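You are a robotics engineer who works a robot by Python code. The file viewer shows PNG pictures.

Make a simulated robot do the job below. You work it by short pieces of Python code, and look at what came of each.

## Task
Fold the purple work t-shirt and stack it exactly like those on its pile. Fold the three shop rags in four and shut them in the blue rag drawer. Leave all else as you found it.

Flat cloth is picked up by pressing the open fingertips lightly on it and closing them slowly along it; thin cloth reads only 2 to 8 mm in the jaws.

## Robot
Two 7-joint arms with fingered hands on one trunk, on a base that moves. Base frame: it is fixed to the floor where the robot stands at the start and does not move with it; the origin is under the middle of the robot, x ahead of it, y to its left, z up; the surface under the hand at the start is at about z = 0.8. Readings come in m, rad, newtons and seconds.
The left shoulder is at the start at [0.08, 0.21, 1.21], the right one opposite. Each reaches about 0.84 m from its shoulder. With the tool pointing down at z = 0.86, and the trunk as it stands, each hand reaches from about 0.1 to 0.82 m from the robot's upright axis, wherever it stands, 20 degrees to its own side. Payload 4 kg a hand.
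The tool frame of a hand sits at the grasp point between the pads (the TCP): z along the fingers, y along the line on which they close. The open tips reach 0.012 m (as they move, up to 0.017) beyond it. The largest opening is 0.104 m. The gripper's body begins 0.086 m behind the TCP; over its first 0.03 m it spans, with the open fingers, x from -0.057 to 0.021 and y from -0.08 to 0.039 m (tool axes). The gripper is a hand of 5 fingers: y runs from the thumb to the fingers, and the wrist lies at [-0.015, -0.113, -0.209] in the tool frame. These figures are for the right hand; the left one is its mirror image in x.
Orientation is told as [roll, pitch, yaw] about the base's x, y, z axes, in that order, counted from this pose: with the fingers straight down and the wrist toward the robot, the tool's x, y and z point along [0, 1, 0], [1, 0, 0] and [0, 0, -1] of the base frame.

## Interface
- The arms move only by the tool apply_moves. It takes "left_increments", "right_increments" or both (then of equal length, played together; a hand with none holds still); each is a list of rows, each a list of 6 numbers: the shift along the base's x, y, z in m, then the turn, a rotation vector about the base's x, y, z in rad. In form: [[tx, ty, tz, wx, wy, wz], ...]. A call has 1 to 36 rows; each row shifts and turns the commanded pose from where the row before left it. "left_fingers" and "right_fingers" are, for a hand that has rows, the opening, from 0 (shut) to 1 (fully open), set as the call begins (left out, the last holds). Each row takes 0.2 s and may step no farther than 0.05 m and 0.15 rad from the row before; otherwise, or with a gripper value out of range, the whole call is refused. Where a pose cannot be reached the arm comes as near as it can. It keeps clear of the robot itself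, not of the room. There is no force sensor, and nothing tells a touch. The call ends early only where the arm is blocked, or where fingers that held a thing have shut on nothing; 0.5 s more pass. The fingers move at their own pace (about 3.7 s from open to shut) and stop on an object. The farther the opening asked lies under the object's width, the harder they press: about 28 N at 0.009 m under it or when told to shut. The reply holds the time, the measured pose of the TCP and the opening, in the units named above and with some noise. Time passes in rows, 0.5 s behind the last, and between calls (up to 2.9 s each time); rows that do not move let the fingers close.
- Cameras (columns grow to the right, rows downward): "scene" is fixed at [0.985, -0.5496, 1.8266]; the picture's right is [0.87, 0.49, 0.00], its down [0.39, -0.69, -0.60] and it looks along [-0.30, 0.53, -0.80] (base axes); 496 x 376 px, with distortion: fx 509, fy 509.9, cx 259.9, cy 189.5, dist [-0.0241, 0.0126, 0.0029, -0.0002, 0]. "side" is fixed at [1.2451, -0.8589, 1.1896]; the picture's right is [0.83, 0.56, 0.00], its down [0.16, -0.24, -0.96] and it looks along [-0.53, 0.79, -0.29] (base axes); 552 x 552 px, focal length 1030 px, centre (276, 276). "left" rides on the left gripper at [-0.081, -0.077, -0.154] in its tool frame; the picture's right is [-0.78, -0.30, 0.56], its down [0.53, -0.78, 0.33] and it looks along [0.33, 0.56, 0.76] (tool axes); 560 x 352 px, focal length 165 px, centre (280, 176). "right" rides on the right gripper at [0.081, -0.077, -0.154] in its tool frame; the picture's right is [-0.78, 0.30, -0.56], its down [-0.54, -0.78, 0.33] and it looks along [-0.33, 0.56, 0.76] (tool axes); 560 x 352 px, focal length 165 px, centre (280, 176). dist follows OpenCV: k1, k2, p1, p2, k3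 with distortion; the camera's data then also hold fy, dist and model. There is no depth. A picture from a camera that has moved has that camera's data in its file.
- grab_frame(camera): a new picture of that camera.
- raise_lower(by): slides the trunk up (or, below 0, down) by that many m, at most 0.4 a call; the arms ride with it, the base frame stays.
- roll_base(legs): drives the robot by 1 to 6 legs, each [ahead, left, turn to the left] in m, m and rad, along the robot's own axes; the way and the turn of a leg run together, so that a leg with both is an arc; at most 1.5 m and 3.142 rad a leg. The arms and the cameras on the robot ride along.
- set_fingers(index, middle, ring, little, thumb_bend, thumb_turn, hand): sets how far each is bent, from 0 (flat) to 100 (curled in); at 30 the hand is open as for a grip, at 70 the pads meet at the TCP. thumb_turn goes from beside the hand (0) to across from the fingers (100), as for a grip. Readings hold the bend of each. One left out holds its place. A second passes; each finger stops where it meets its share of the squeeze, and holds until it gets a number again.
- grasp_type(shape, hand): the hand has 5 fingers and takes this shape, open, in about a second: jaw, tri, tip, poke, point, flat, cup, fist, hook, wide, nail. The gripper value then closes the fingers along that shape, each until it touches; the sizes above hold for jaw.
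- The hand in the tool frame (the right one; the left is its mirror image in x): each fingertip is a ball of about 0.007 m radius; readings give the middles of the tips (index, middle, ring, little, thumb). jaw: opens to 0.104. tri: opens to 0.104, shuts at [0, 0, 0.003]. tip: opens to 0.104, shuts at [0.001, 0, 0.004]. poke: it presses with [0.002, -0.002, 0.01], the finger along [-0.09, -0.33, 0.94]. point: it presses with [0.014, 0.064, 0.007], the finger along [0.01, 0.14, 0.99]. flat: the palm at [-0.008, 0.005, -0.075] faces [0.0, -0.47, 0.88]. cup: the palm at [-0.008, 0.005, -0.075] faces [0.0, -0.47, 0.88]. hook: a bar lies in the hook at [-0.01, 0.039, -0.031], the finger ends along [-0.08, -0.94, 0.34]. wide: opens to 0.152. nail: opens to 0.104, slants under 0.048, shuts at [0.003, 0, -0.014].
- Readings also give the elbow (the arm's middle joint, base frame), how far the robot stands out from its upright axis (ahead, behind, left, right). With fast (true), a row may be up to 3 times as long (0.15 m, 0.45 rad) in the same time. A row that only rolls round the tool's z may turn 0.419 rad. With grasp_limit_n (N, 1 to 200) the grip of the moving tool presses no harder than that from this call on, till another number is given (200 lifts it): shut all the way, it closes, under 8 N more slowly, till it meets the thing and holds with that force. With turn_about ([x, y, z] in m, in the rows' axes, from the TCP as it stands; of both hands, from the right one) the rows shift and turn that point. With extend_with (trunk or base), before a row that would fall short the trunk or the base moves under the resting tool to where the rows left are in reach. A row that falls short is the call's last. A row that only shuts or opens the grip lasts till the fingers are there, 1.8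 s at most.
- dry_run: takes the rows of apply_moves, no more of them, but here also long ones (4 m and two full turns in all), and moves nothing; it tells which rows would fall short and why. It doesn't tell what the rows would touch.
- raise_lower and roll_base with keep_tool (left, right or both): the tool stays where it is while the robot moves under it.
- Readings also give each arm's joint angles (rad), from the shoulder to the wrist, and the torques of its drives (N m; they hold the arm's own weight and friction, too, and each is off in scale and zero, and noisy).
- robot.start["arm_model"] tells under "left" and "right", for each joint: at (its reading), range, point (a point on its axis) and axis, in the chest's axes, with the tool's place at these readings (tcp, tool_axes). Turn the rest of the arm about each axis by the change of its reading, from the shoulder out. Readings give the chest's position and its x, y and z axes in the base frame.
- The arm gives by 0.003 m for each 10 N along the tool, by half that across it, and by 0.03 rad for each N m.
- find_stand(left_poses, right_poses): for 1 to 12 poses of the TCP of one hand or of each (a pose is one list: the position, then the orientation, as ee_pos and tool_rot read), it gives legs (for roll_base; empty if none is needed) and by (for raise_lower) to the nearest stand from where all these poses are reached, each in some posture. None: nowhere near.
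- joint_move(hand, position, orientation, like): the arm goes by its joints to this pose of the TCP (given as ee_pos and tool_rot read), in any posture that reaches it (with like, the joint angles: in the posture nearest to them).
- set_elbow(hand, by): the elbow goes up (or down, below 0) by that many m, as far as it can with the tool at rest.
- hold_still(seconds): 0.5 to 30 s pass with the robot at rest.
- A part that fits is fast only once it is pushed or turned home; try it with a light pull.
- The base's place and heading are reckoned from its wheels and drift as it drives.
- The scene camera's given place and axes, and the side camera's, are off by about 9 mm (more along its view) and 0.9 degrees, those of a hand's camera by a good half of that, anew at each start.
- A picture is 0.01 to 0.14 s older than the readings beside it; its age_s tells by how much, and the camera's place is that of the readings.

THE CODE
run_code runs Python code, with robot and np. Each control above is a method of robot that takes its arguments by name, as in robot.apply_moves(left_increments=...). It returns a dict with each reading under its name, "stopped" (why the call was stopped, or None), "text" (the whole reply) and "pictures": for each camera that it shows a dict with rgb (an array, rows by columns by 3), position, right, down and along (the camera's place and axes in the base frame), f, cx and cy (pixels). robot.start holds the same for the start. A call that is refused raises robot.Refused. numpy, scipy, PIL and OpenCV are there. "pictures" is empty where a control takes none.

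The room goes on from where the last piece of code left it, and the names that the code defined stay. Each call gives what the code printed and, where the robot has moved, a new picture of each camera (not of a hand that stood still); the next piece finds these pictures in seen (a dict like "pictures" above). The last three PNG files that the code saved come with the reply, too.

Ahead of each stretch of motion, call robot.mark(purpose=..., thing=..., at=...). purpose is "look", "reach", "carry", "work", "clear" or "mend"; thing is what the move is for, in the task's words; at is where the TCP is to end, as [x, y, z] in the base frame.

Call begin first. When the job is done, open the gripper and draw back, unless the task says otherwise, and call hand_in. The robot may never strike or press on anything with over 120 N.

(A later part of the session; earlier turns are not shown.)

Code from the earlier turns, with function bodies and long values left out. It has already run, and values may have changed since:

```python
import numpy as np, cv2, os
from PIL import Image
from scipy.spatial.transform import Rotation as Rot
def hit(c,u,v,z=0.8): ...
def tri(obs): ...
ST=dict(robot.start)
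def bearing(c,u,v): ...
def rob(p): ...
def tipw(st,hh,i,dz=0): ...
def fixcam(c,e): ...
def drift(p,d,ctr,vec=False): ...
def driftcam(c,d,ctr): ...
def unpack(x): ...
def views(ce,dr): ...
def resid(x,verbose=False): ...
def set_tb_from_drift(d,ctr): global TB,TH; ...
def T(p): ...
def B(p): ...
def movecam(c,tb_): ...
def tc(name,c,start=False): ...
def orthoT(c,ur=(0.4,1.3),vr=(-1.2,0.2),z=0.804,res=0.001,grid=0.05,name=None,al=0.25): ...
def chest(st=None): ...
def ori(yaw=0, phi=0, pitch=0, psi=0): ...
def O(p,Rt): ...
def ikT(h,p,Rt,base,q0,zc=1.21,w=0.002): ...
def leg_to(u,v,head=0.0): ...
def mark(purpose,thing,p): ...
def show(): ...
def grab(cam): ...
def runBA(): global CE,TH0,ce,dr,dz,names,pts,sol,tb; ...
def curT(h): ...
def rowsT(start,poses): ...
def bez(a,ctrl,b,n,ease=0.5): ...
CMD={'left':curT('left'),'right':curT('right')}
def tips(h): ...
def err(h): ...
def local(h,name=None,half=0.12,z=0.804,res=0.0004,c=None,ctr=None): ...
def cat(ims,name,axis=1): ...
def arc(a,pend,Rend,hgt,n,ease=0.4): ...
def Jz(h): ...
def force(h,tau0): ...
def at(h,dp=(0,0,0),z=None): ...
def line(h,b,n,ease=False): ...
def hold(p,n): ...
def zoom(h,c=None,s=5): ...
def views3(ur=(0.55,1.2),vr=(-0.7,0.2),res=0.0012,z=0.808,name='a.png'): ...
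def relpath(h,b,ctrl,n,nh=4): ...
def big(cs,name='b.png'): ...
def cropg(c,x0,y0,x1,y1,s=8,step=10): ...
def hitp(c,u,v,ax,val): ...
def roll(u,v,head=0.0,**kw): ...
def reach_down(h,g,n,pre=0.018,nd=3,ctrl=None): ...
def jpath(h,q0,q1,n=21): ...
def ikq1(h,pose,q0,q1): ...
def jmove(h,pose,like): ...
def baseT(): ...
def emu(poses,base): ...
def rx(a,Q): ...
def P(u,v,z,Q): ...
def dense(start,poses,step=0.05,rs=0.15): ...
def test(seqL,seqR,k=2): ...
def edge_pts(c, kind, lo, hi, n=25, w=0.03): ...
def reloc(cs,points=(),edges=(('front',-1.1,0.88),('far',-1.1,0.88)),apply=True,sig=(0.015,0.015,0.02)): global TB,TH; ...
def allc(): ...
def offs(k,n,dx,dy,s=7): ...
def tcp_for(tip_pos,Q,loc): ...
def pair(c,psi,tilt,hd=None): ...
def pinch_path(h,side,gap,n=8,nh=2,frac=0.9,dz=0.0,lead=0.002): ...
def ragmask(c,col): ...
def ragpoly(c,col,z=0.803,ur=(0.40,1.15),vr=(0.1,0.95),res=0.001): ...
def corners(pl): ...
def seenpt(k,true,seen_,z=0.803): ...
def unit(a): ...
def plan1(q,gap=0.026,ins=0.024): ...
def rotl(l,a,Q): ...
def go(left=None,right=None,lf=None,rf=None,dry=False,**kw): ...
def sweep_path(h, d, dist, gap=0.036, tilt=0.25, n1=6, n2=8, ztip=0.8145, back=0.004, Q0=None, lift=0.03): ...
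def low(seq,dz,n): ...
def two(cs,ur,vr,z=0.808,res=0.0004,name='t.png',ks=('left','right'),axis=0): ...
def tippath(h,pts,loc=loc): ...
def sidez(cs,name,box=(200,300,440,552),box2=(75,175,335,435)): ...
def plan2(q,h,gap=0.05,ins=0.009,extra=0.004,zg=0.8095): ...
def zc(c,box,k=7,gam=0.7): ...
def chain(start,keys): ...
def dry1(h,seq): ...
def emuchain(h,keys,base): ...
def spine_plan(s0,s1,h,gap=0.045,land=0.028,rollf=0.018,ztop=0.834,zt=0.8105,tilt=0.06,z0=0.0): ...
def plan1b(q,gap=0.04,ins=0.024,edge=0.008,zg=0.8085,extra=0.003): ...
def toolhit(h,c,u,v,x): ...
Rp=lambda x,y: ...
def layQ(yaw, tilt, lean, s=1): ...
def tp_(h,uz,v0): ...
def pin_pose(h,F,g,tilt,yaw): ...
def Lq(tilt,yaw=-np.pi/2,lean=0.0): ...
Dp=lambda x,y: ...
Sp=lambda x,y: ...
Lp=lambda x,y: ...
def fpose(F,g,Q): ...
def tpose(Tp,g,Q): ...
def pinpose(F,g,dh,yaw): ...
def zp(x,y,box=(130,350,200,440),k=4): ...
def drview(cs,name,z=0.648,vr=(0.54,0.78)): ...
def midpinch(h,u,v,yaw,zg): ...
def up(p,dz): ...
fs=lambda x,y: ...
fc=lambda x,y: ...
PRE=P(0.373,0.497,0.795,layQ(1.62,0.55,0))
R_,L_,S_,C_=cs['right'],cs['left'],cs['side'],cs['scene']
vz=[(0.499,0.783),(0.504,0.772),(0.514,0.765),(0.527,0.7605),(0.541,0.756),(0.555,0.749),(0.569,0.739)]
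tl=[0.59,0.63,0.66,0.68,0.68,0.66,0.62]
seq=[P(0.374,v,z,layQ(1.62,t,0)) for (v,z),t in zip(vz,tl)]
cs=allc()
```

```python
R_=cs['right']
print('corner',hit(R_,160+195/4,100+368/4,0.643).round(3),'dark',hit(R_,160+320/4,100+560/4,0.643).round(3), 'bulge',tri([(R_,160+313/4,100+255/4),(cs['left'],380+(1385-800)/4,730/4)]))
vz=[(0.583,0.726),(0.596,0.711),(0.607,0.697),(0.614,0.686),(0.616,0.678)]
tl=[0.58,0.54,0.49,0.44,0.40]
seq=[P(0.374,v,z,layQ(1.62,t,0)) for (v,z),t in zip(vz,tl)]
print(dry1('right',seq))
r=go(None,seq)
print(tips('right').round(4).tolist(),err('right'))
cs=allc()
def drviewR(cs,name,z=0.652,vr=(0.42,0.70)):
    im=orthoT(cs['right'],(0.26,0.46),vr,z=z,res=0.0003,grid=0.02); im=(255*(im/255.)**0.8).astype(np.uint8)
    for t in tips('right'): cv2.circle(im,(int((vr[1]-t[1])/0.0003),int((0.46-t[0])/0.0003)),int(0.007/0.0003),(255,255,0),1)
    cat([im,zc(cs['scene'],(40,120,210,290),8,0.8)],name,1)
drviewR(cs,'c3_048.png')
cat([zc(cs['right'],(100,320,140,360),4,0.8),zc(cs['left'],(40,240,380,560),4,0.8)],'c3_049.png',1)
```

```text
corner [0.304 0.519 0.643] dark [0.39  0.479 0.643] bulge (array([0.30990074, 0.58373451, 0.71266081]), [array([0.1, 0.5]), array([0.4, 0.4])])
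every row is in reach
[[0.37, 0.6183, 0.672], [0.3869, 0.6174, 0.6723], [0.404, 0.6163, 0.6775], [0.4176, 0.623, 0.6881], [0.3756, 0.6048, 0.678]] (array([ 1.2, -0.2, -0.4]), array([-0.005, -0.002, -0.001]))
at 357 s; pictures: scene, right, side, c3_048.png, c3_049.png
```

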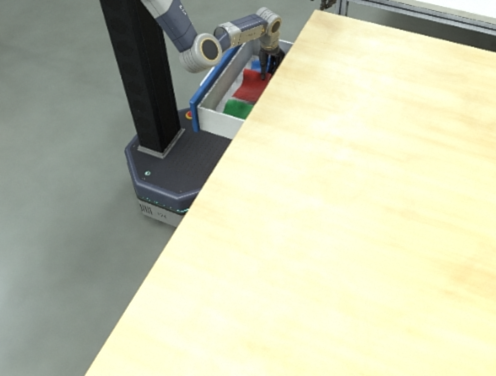

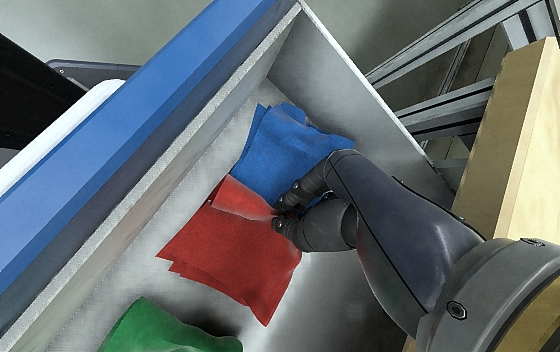

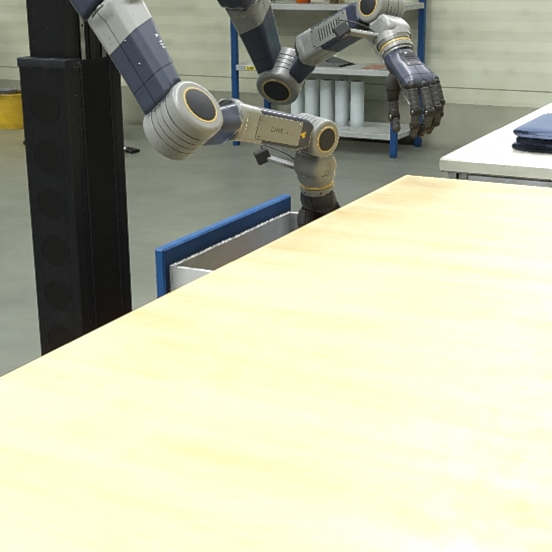

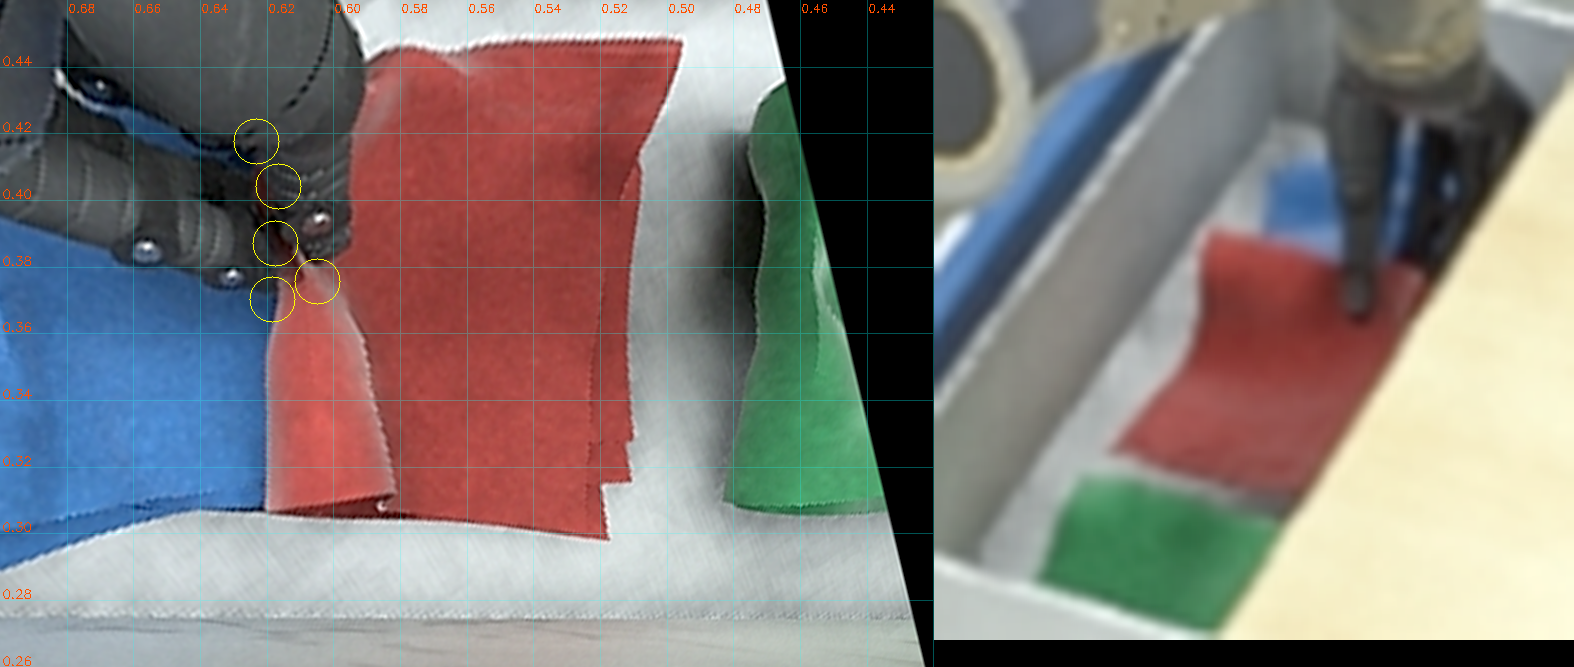

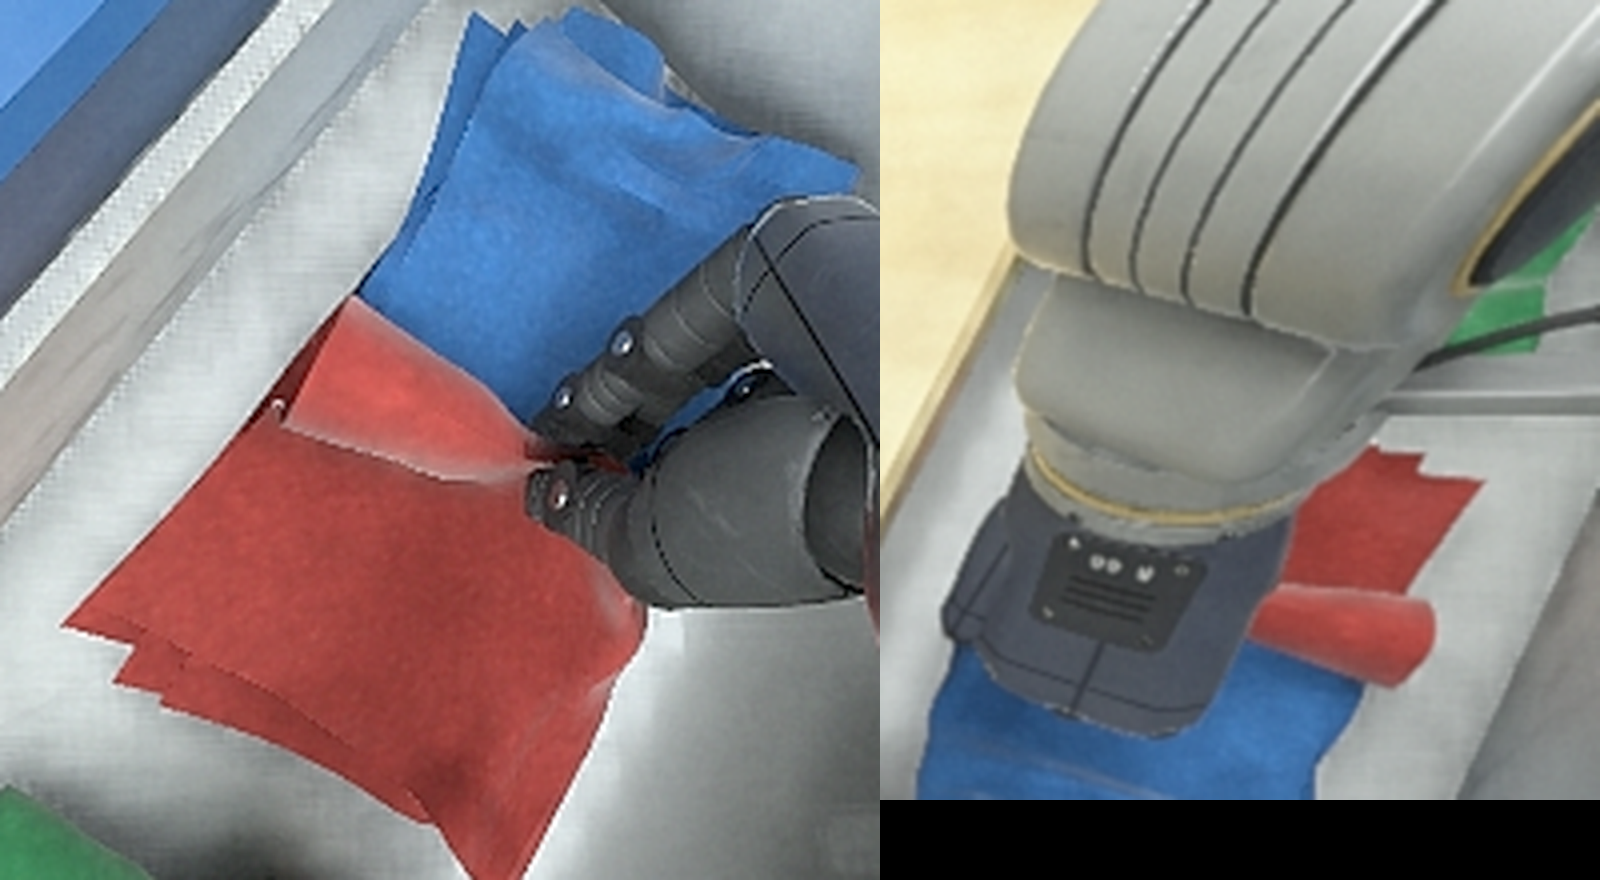

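```python
seq=[P(0.373,v,z,layQ(1.61,0.42,0)) for v,z in((0.611,0.676),(0.603,0.671),(0.596,0.666),(0.591,0.662))]
mark('carry','red shop rag',seq[-1][0])
r=go(None,seq)
print(tips('right').round(4).tolist(),err('right'))
cs=allc()
drviewR(cs,'c3_050.png')
cat([zc(cs['right'],(100,320,140,360),4,0.8),zc(cs['left'],(40,240,380,560),4,0.8)],'c3_051.png',1)
```

```text
[[0.3687, 0.5937, 0.656], [0.3855, 0.5928, 0.6562], [0.4027, 0.5916, 0.6614], [0.4164, 0.5984, 0.6718], [0.3742, 0.5803, 0.6621]] (array([ 0.9,  0.3, -0.4]), array([0.002, 0.006, 0.001]))
at 358 s; pictures: scene, right, side, c3_050.png, c3_051.png
```

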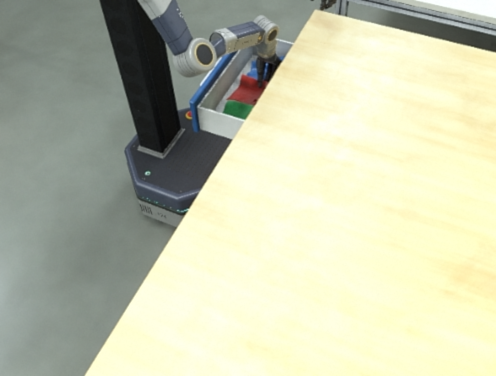

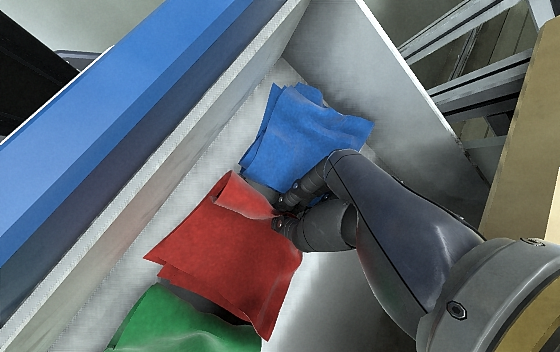

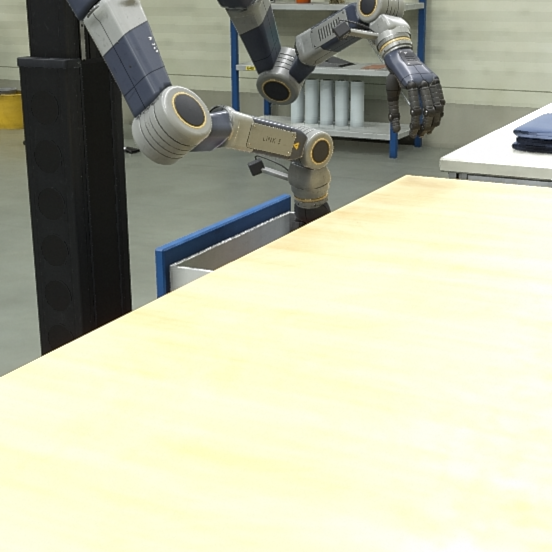

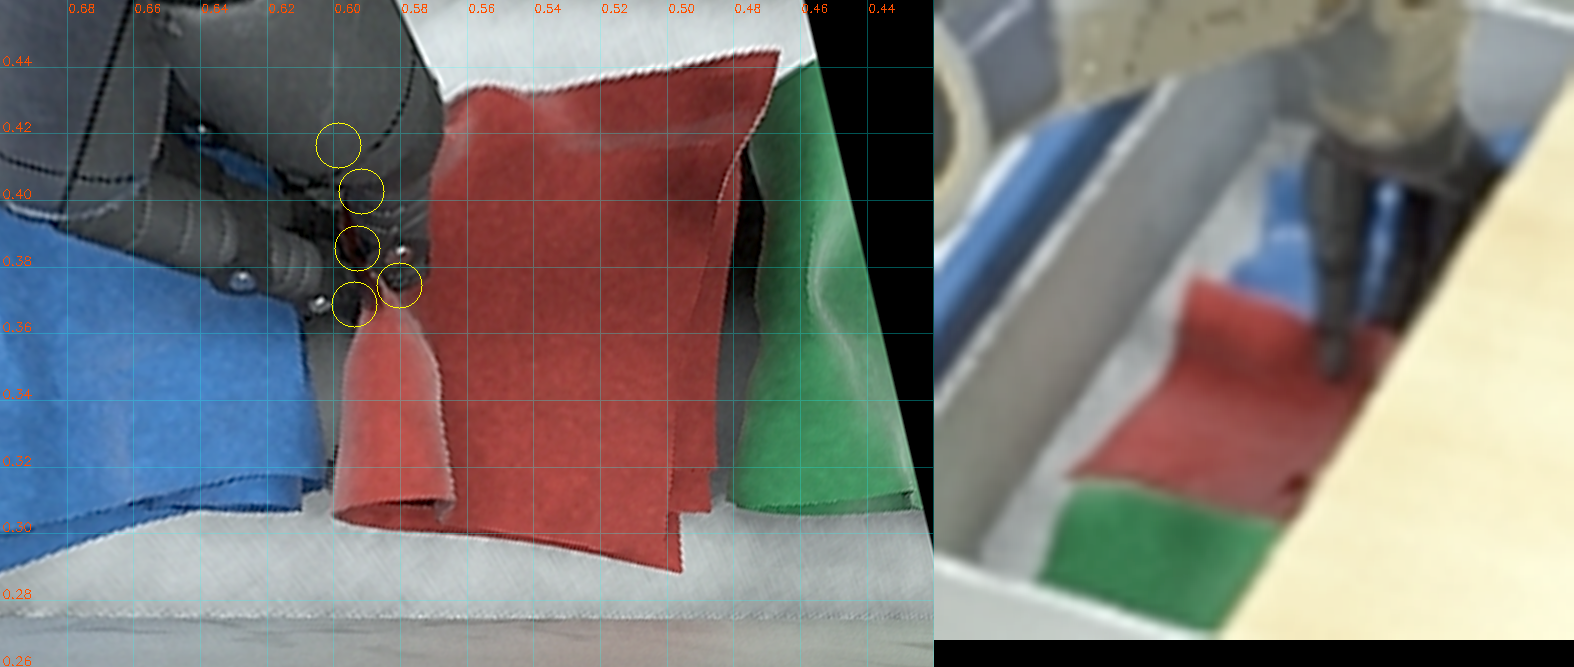

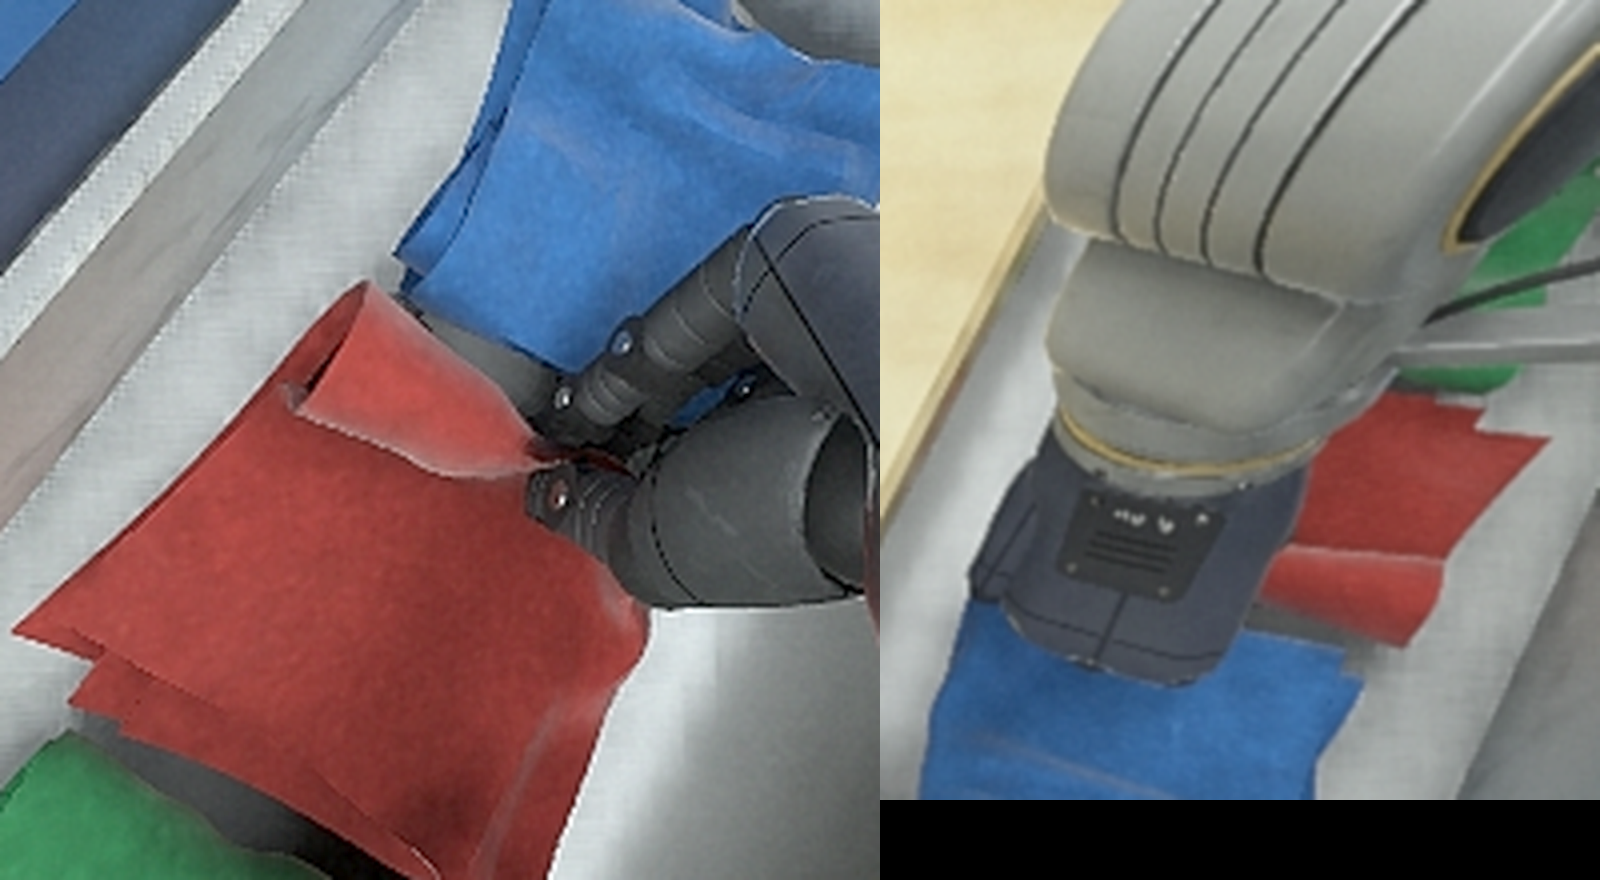

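```python
p,Q=CMD['right']
seq=[(p+[0,0.001,0.001],Q),(p+[0,0.002,0.003],Q),(p+[0,0.003,0.007],Q),(p+[0,0.004,0.014],Q),(p+[0,0.005,0.026],Q),(p+[0,0.005,0.044],Q)]
seq+=bez(seq[-1],[p+[0,0,0.10]],P(0.372,0.575,0.79,layQ(1.5,0.25,0)),4)
print(dry1('right',seq))
mark('clear','red shop rag',seq[-1][0])
r=go(None,seq,rf=0.028/0.104)
cs=allc()
drviewR(cs,'c3_052.png',vr=(0.33,0.77))
cat([zc(cs['right'],(40,320,100,400),3,0.8),zc(cs['left'],(20,300,340,560),3,0.8)],'c3_053.png',1)
```

```text
every row is in reach
at 360 s; pictures: scene, right, side, c3_053.png
```

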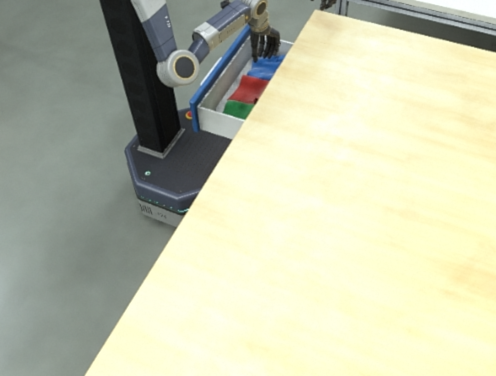

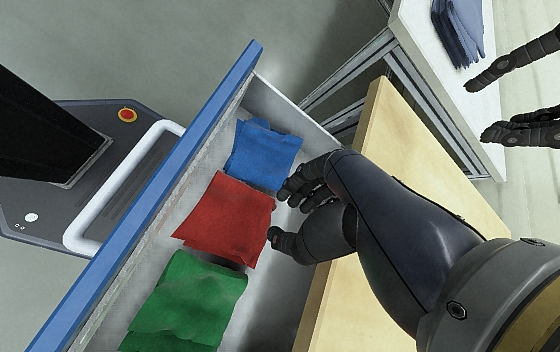

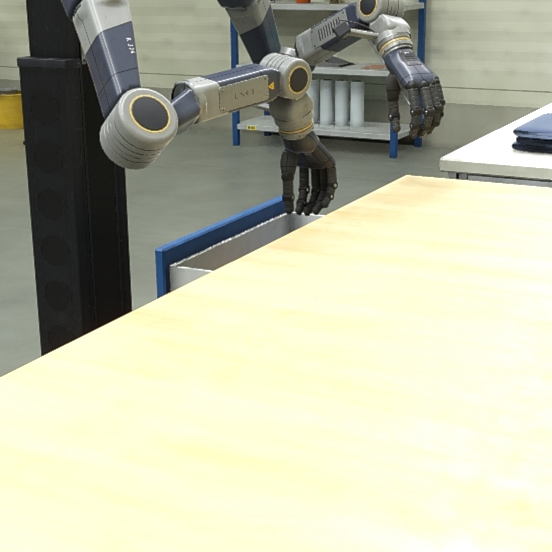

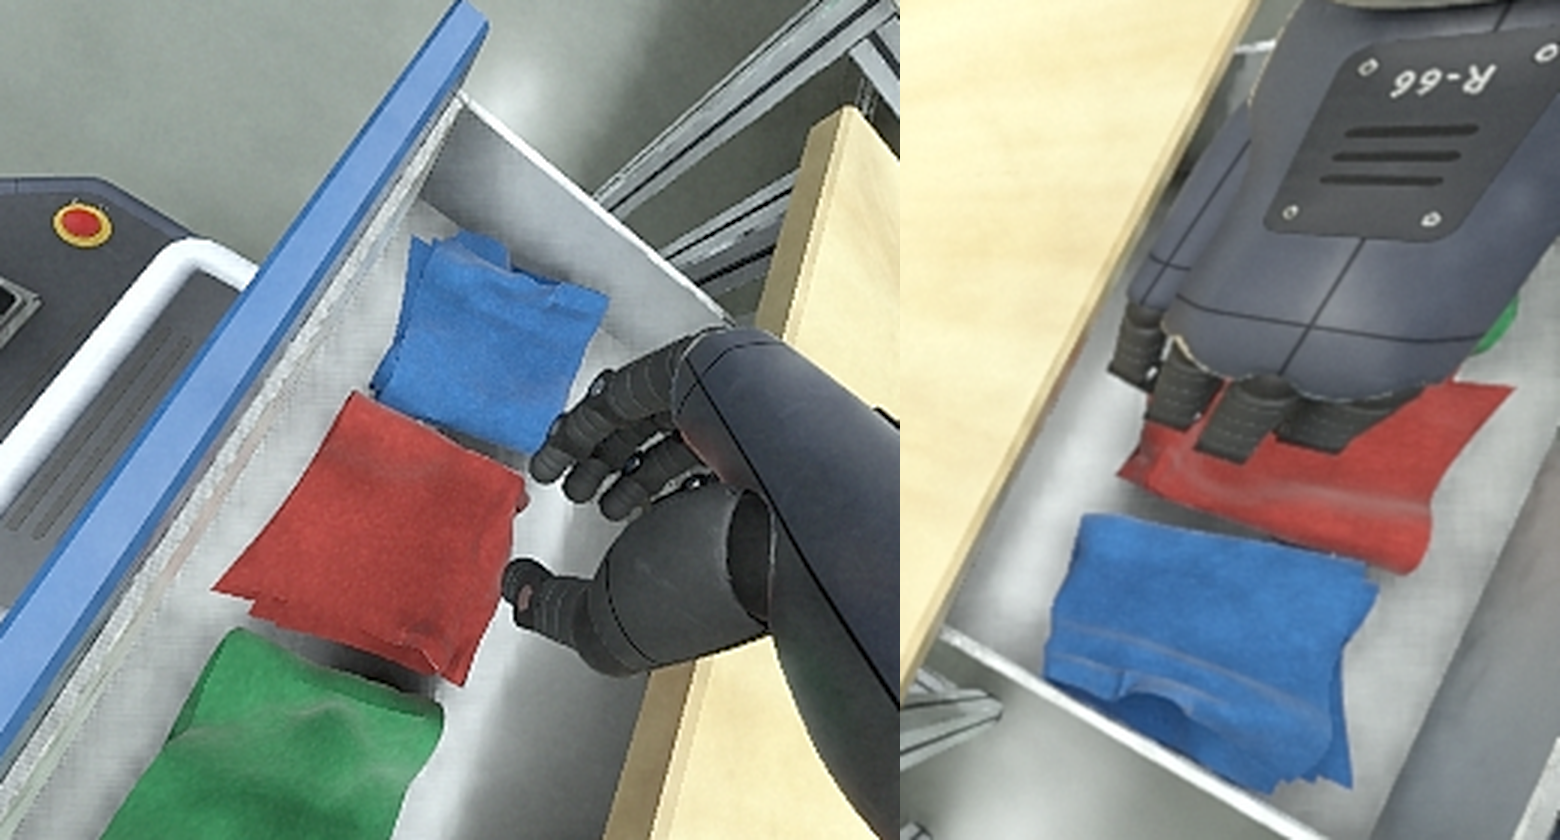

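View /workdir/runs/start0/c3_052.png

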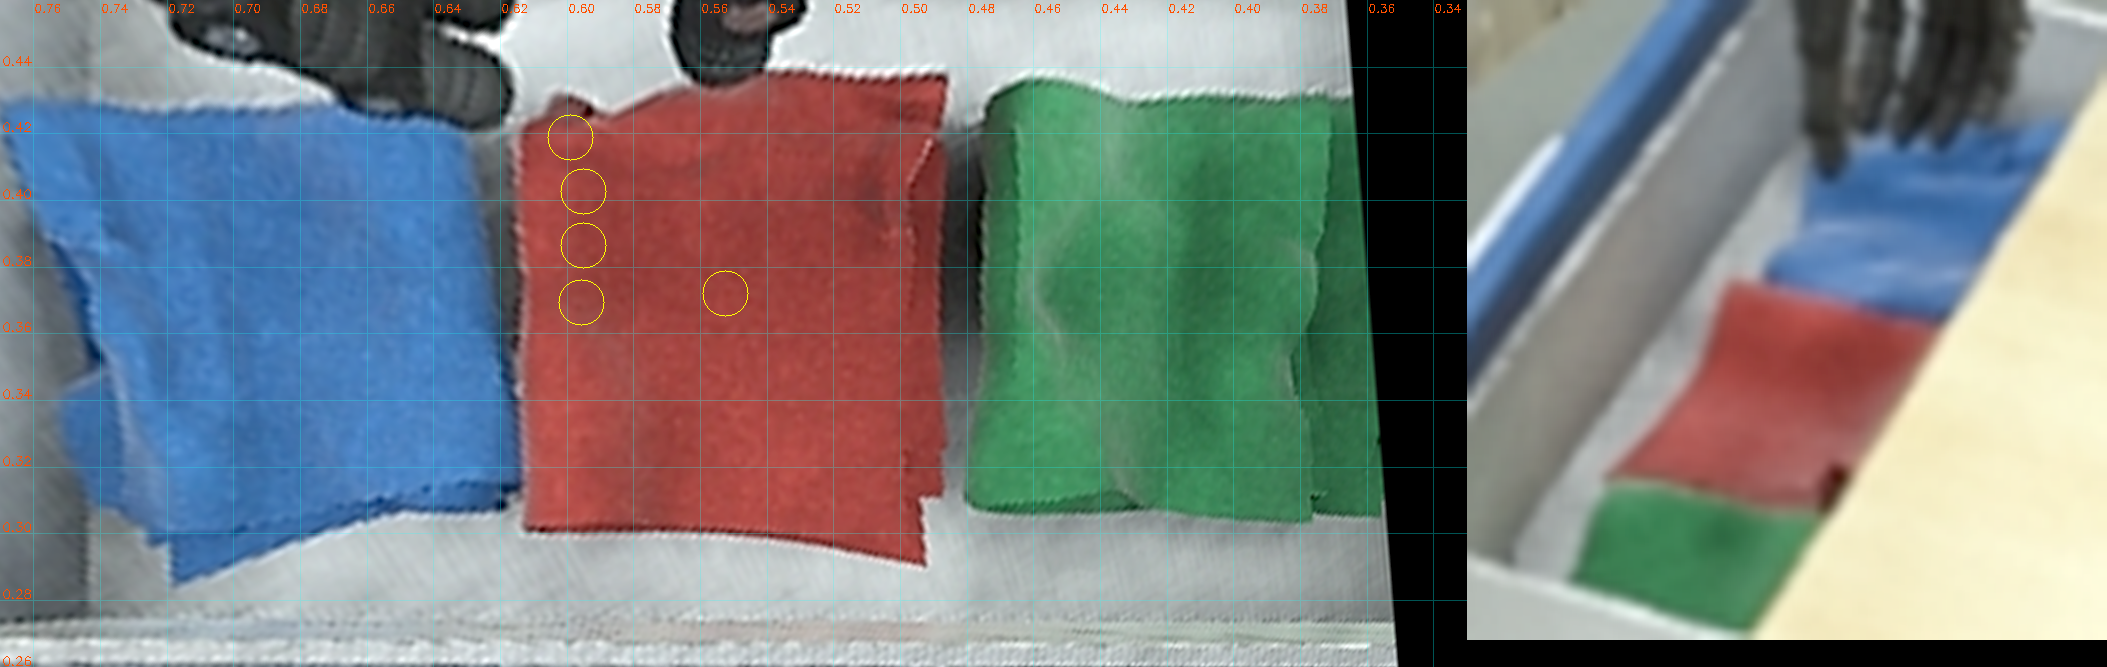

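```python
show()
R_=cs['right']
# handle bar seen from the right camera
im=orthoT(R_,(0.15,0.33),(0.40,0.70),z=0.698,res=0.0003,grid=0.02); Image.fromarray(im).save('c3_054.png')
def grip(u,v,pitch,yaw=0.0,dz=0.0):
    Q=ori(yaw,0,pitch); return (np.array([u,v,0.698+dz])+Q@np.array([0,-0.002,0.010]),Q)
for v in(0.545,0.56):
  for (y1,p1,y2,p2,z2) in((0.7,-0.05,0.25,-0.12,0.785),(0.8,-0.05,0.45,-0.15,0.785),(0.5,-0.1,0.1,-0.2,0.78)):
    keys=[(P(0.30,v,0.805,ori(y1,0,p1)),7),(P(0.222,v,z2,ori(y2,0,p2)),5),(P(0.205,v,0.745,ori(y2*0.3,0,-0.27)),3),(grip(0.205,v,-0.30),3),(grip(0.43,v,-0.45),8)]
    print(v,y1,y2,dry1('right',chain(CMD['right'],keys)))
```

```text
t 360.3 stopped None base [0.055 0.532] -0.014 chest z 1.2094
left [0.5018 0.7624 0.909 ] rot [-0.005 -0.002 -0.6  ] gap 0.0439 elb [0.17 0.93 0.98] 
   q [1.323, 0.691, -1.292, 1.932, 0.939, -1.4, -0.279] tau [-0.01, 4.46, 4.67, 4.49, 0.37, 0.99, -0.01]
right [0.3737 0.575  0.7899] rot [-0.012  0.251  1.5  ] gap 0.0289 elb [0.29 0.23 0.97] 
   q [0.384, 0.646, -1.531, 1.693, 0.75, -1.311, -0.297] tau [-0.38, 4.62, 4.2, 4.1, 0.16, 0.52, 0.1]
0.545 0.7 0.25 every row is in reach
0.545 0.8 0.45 every row is in reach
0.545 0.5 0.1 every row is in reach
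0.56 0.7 0.25 every row is in reach
0.56 0.8 0.45 every row is in reach
0.56 0.5 0.1 every row is in reach
at 360 s; pictures: scene, side, c3_054.png
```

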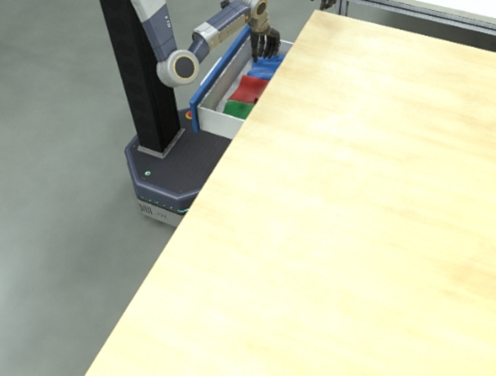

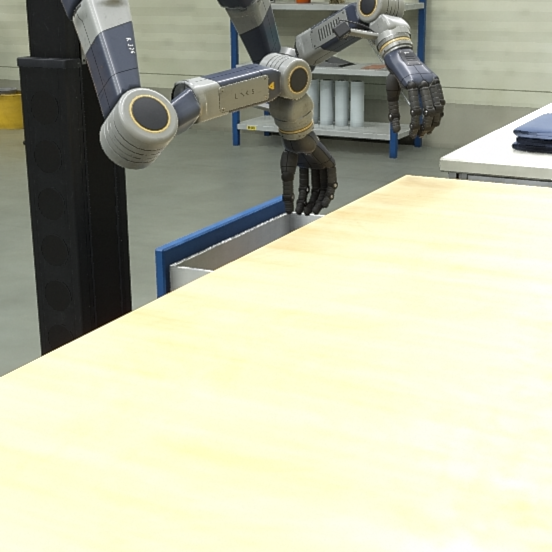

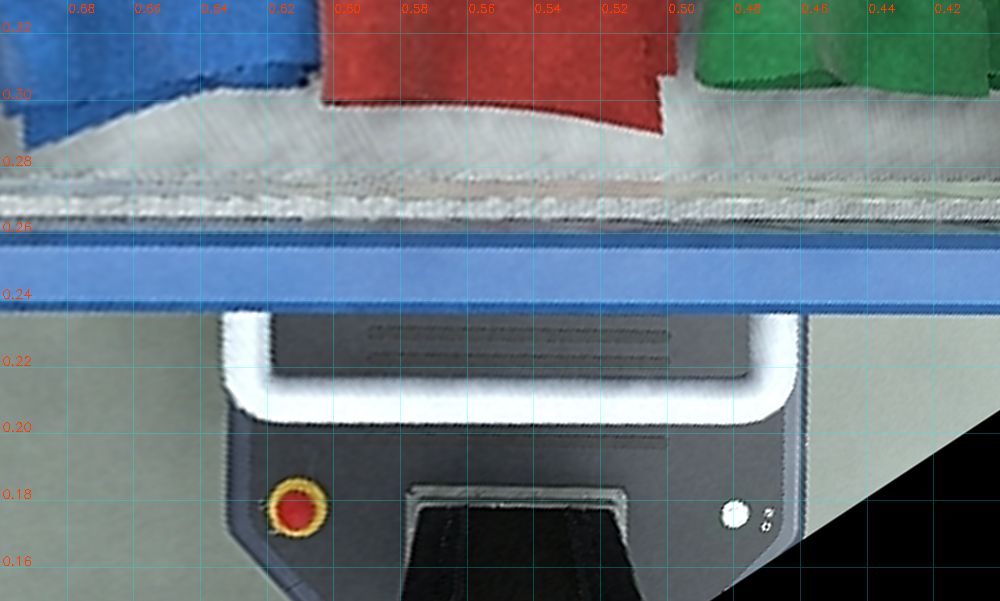

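```python
from scipy.interpolate import PchipInterpolator
from scipy.spatial.transform import RotationSpline
vH=0.555; uH=0.209
keys=[CMD['right'],P(0.305,0.562,0.803,ori(0.78,0,-0.03)),P(0.228,vH,0.788,ori(0.22,0,-0.14)),P(0.208,vH,0.748,ori(0.04,0,-0.27)),grip(uH,vH,-0.30)]
ts=[0,7,13,17,22]
pi_=PchipInterpolator(ts,[k[0] for k in keys]); rs=RotationSpline(ts,Rot.from_matrix([k[1] for k in keys]))
seq=[(pi_(t),rs(t).as_matrix()) for t in range(1,23)]
pts=np.array([[0.006,0.021,0.004],[-0.011,0.021,0.004],[-0.028,0.022,0],[-0.043,0.022,-0.013],[0,-0.021,0.003],[0.006,0.045,-0.03],[-0.028,0.045,-0.035],[0.006,0.05,-0.06],[-0.043,0.045,-0.06]])
for p,Q in seq:
    W=p+pts@Q.T
    du=np.maximum(np.maximum(0.245-W[:,0],W[:,0]-0.266),0); dz=np.maximum(W[:,2]-0.763,0)
    dbar=np.hypot(W[:5,0]-0.2095,W[:5,2]-0.698)-0.014
    print(p.round(3), 'panel',(np.hypot(du,dz).min()-0.007).round(4),'bar',dbar.min().round(4))
print(dry1('right',seq))
```

```text
[0.364 0.573 0.794] panel 0.0912 bar 0.1614
[0.355 0.571 0.797] panel 0.0833 bar 0.1577
[0.346 0.569 0.799] panel 0.0737 bar 0.1495
[0.336 0.567 0.801] panel 0.0639 bar 0.1411
[0.326 0.565 0.802] panel 0.0542 bar 0.1326
[0.316 0.563 0.803] panel 0.045 bar 0.124
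[0.305 0.562 0.803] panel 0.0368 bar 0.1157
[0.293 0.56  0.802] panel 0.0301 bar 0.1068
[0.278 0.559 0.801] panel 0.0267 bar 0.0973
[0.263 0.557 0.799] panel 0.0241 bar 0.0885
[0.249 0.556 0.796] panel 0.0233 bar 0.081
[0.237 0.555 0.792] panel 0.0202 bar 0.0751
[0.228 0.555 0.788] panel 0.0167 bar 0.0702
[0.221 0.555 0.781] panel 0.0113 bar 0.0634
[0.215 0.555 0.771] panel 0.0051 bar 0.0537
[0.21  0.555 0.76 ] panel 0.0053 bar 0.043
[0.208 0.555 0.748] panel 0.0077 bar 0.0325
[0.208 0.555 0.737] panel 0.0083 bar 0.0226
[0.208 0.555 0.725] panel -0.0023 bar 0.0136
[0.208 0.555 0.713] panel -0.0047 bar 0.0072
[0.209 0.555 0.701] panel -0.0053 bar 0.0066
[0.21  0.555 0.688] panel -0.0062 bar 0.0058
every row is in reach
at 360 s; pictures: scene, side
```

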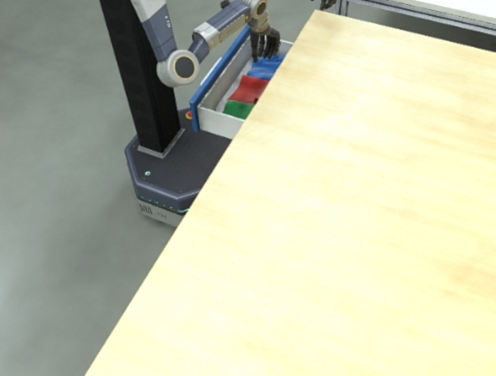

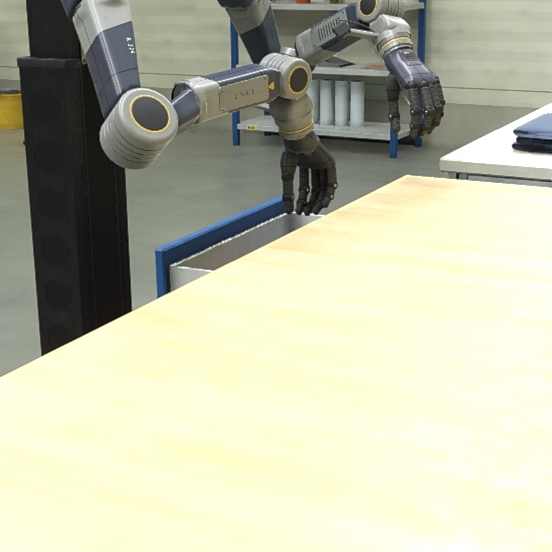

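```python
for pit in(-0.45,-0.40,-0.35):
    keys=[CMD['right'],P(0.305,0.562,0.803,ori(0.78,0,-0.03)),P(0.226,vH,0.788,ori(0.22,0,-0.15)),P(0.205,vH,0.746,ori(0.04,0,-0.30)),grip(uH-0.002,vH,pit)]
    pi_=PchipInterpolator(ts,[k[0] for k in keys]); rs=RotationSpline(ts,Rot.from_matrix([k[1] for k in keys]))
    seq=[(pi_(t),rs(t).as_matrix()) for t in range(1,23)]
    t=dry1('right',seq+[grip(0.433,vH,-0.45)]); print(pit,t)
    if t.startswith('every'): break
for p,Q in seq[13:]:
    W=p+pts@Q.T
    du=np.maximum(np.maximum(0.245-W[:,0],W[:,0]-0.266),0); dz=np.maximum(W[:,2]-0.763,0)
    dbar=np.hypot(W[:5,0]-0.2095,W[:5,2]-0.698)-0.014
    print(p.round(3), 'panel',(np.hypot(du,dz).min()-0.007).round(4),'bar',dbar.round(4))
if t.startswith('every'):
    mark('reach','blue rag drawer',seq[-1][0])
    r=go(None,seq)
    show(); print(tips('right').round(4).tolist(),err('right'))
    cs=allc()
    cat([zc(cs['right'],(100,320,160,400),4,0.8),zc(cs['side'],(140,340,90,290),4,0.8)],'c3_055.png',1)
```

```text
-0.45 right hand would fall short: row 19, 20, 21, 22 (row 19: the arm would meet the robot's body; short by 0.006 m and 0.017 rad; another posture of the arm reaches the last pose; with extend_with the robot looks for a place from which the rows are in reach)
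-0.4 right hand would fall short: row 20, 21, 22 (row 20: the arm would meet the robot's body; short by 0.01 m and 0.017 rad; another posture of the arm reaches the last pose; with extend_with the robot looks for a place from which the rows are in reach)
-0.35 every row is in reach
[0.219 0.555 0.781] panel 0.0117 bar [0.0739 0.0753 0.0807 0.093  0.0631]
[0.212 0.555 0.77 ] panel 0.0067 bar [0.0626 0.0636 0.0685 0.0805 0.053 ]
[0.207 0.555 0.758] panel 0.0082 bar [0.0502 0.0508 0.0554 0.0671 0.042 ]
[0.205 0.555 0.746] panel 0.0109 bar [0.0389 0.0393 0.0436 0.0549 0.0316]
[0.205 0.555 0.735] panel 0.009 bar [0.029  0.0292 0.0332 0.044  0.0221]
[0.205 0.555 0.724] panel 0.0009 bar [0.0191 0.0193 0.0229 0.0329 0.014 ]
[0.206 0.555 0.712] panel -0.0002 bar [0.0103 0.0105 0.0134 0.022  0.0089]
[0.207 0.555 0.7  ] panel -0.0011 bar [0.0052 0.0053 0.0065 0.0118 0.0088]
[0.209 0.555 0.688] panel -0.0025 bar [0.0072 0.0072 0.0059 0.0041 0.0141]
t 365.1 stopped None base [0.055 0.532] -0.014 chest z 1.2087
left [0.501  0.7624 0.9093] rot [-0.003 -0.004 -0.6  ] gap 0.0439 elb [0.17 0.93 0.98] 
   q [1.319, 0.695, -1.29, 1.929, 0.941, -1.4, -0.278] tau [0.21, 4.5, 4.77, 4.53, 0.35, 1.03, -0.07]
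right [0.2071 0.5543 0.6889] rot [ 0.002 -0.359 -0.001] gap 0.027 elb [0.19 0.3  0.92] 
   q [0.133, 0.175, -2.347, 1.388, -0.689, -1.868, 2.173] tau [1.04, 1.57, 2.8, 3.09, -0.94, -0.44, 0.09]
[[0.2288, 0.5603, 0.6931], [0.2263, 0.5428, 0.6919], [0.2281, 0.527, 0.6968], [0.2258, 0.5109, 0.7087], [0.1866, 0.5545, 0.6788]] (array([-1.5, -0.7,  1. ]), array([ 0.002, -0.009,  0.   ]))
at 365 s; pictures: scene, right, side, c3_055.png
```

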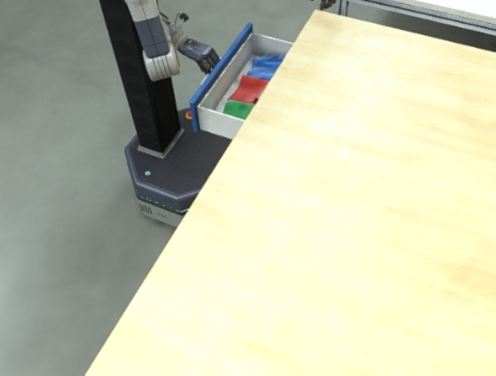

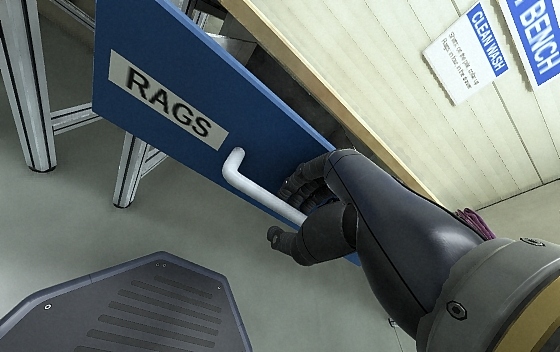

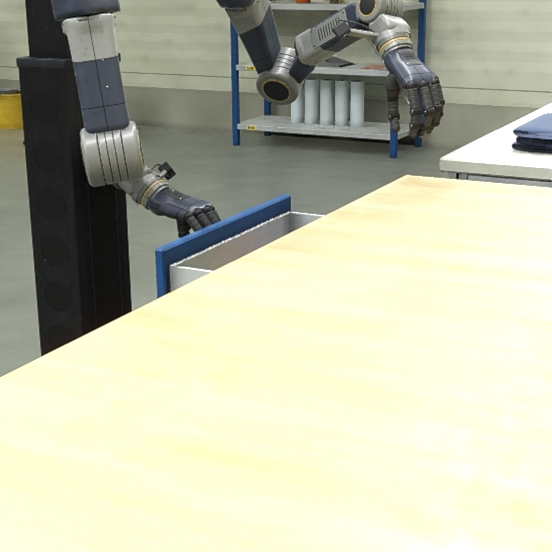

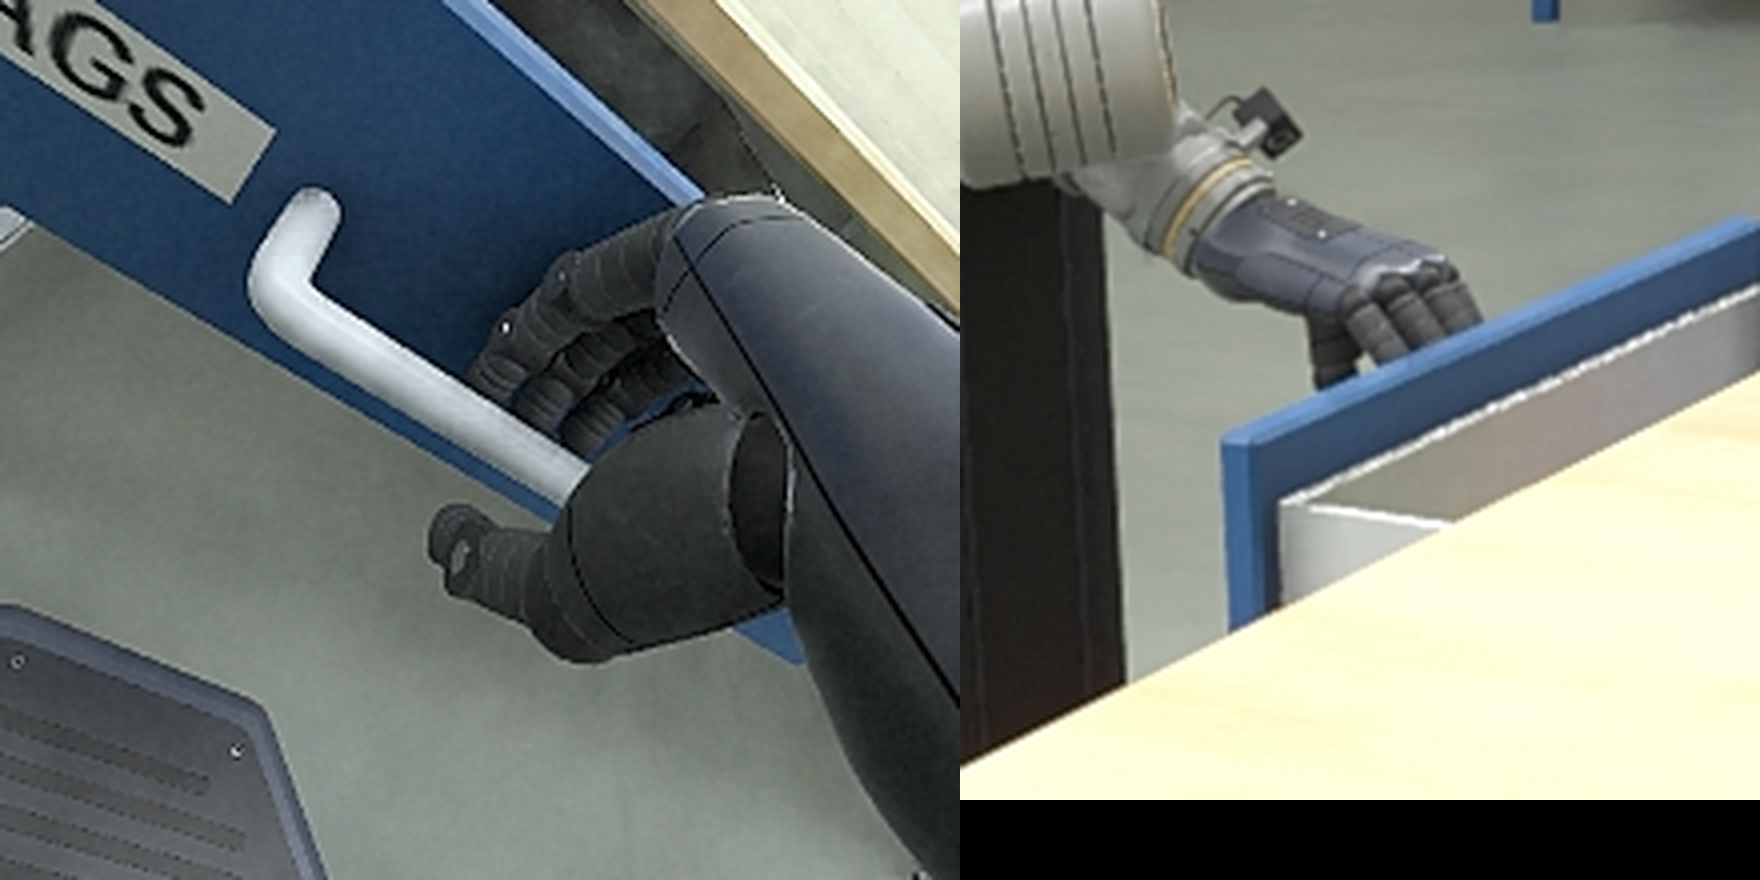

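```python
tau_free=np.array(ST['right_joint torques'])
g0_=grip(0.209,vH,-0.35)
seq=hold(g0_,3)
N=17
for i in range(1,N+1):
    s=i/N; s=0.25*s+0.75*(3*s*s-2*s**3)
    seq.append(grip(0.209+(0.422-0.209)*s,vH,-0.35-0.11*min(1,s*1.6)))
print(dry1('right',seq))
mark('work','blue rag drawer',seq[-1][0])
r=go(None,seq,rf=0.0)
show(); print(tips('right').round(4).tolist(),err('right'))
cs=allc()
cat([zc(cs['right'],(0,320,60,400),3,0.8),zc(cs['left'],(0,352,300,560),3,0.8)],'c3_056.png',1)
sidez(cs,'c3_057.png',box=(150,320,130,400),box2=(25,165,175,345))
```

```text
every row is in reach
t 369.6 stopped None base [0.055 0.532] -0.014 chest z 1.2087
left [0.5013 0.7621 0.9093] rot [-0.003 -0.002 -0.6  ] gap 0.0439 elb [0.17 0.93 0.98] 
   q [1.321, 0.695, -1.29, 1.93, 0.941, -1.4, -0.278] tau [0.14, 4.49, 4.81, 4.74, 0.42, 1.0, -0.02]
right [0.4212 0.5547 0.6842] rot [-0.007 -0.45   0.017] gap 0.0008 elb [0.28 0.27 0.95] 
   q [0.202, 0.518, -2.142, 1.307, -0.588, -1.468, 2.082] tau [1.34, 7.89, 7.29, 3.73, -2.47, -1.19, 0.45]
[[0.4226, 0.5623, 0.6821], [0.4203, 0.5456, 0.6839], [0.4238, 0.5265, 0.6852], [0.4226, 0.5117, 0.6974], [0.4134, 0.555, 0.6788]] (array([-3.5, -0.3, -4. ]), array([-0.006,  0.01 ,  0.014]))
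at 370 s; pictures: scene, right, side, c3_056.png, c3_057.png
```

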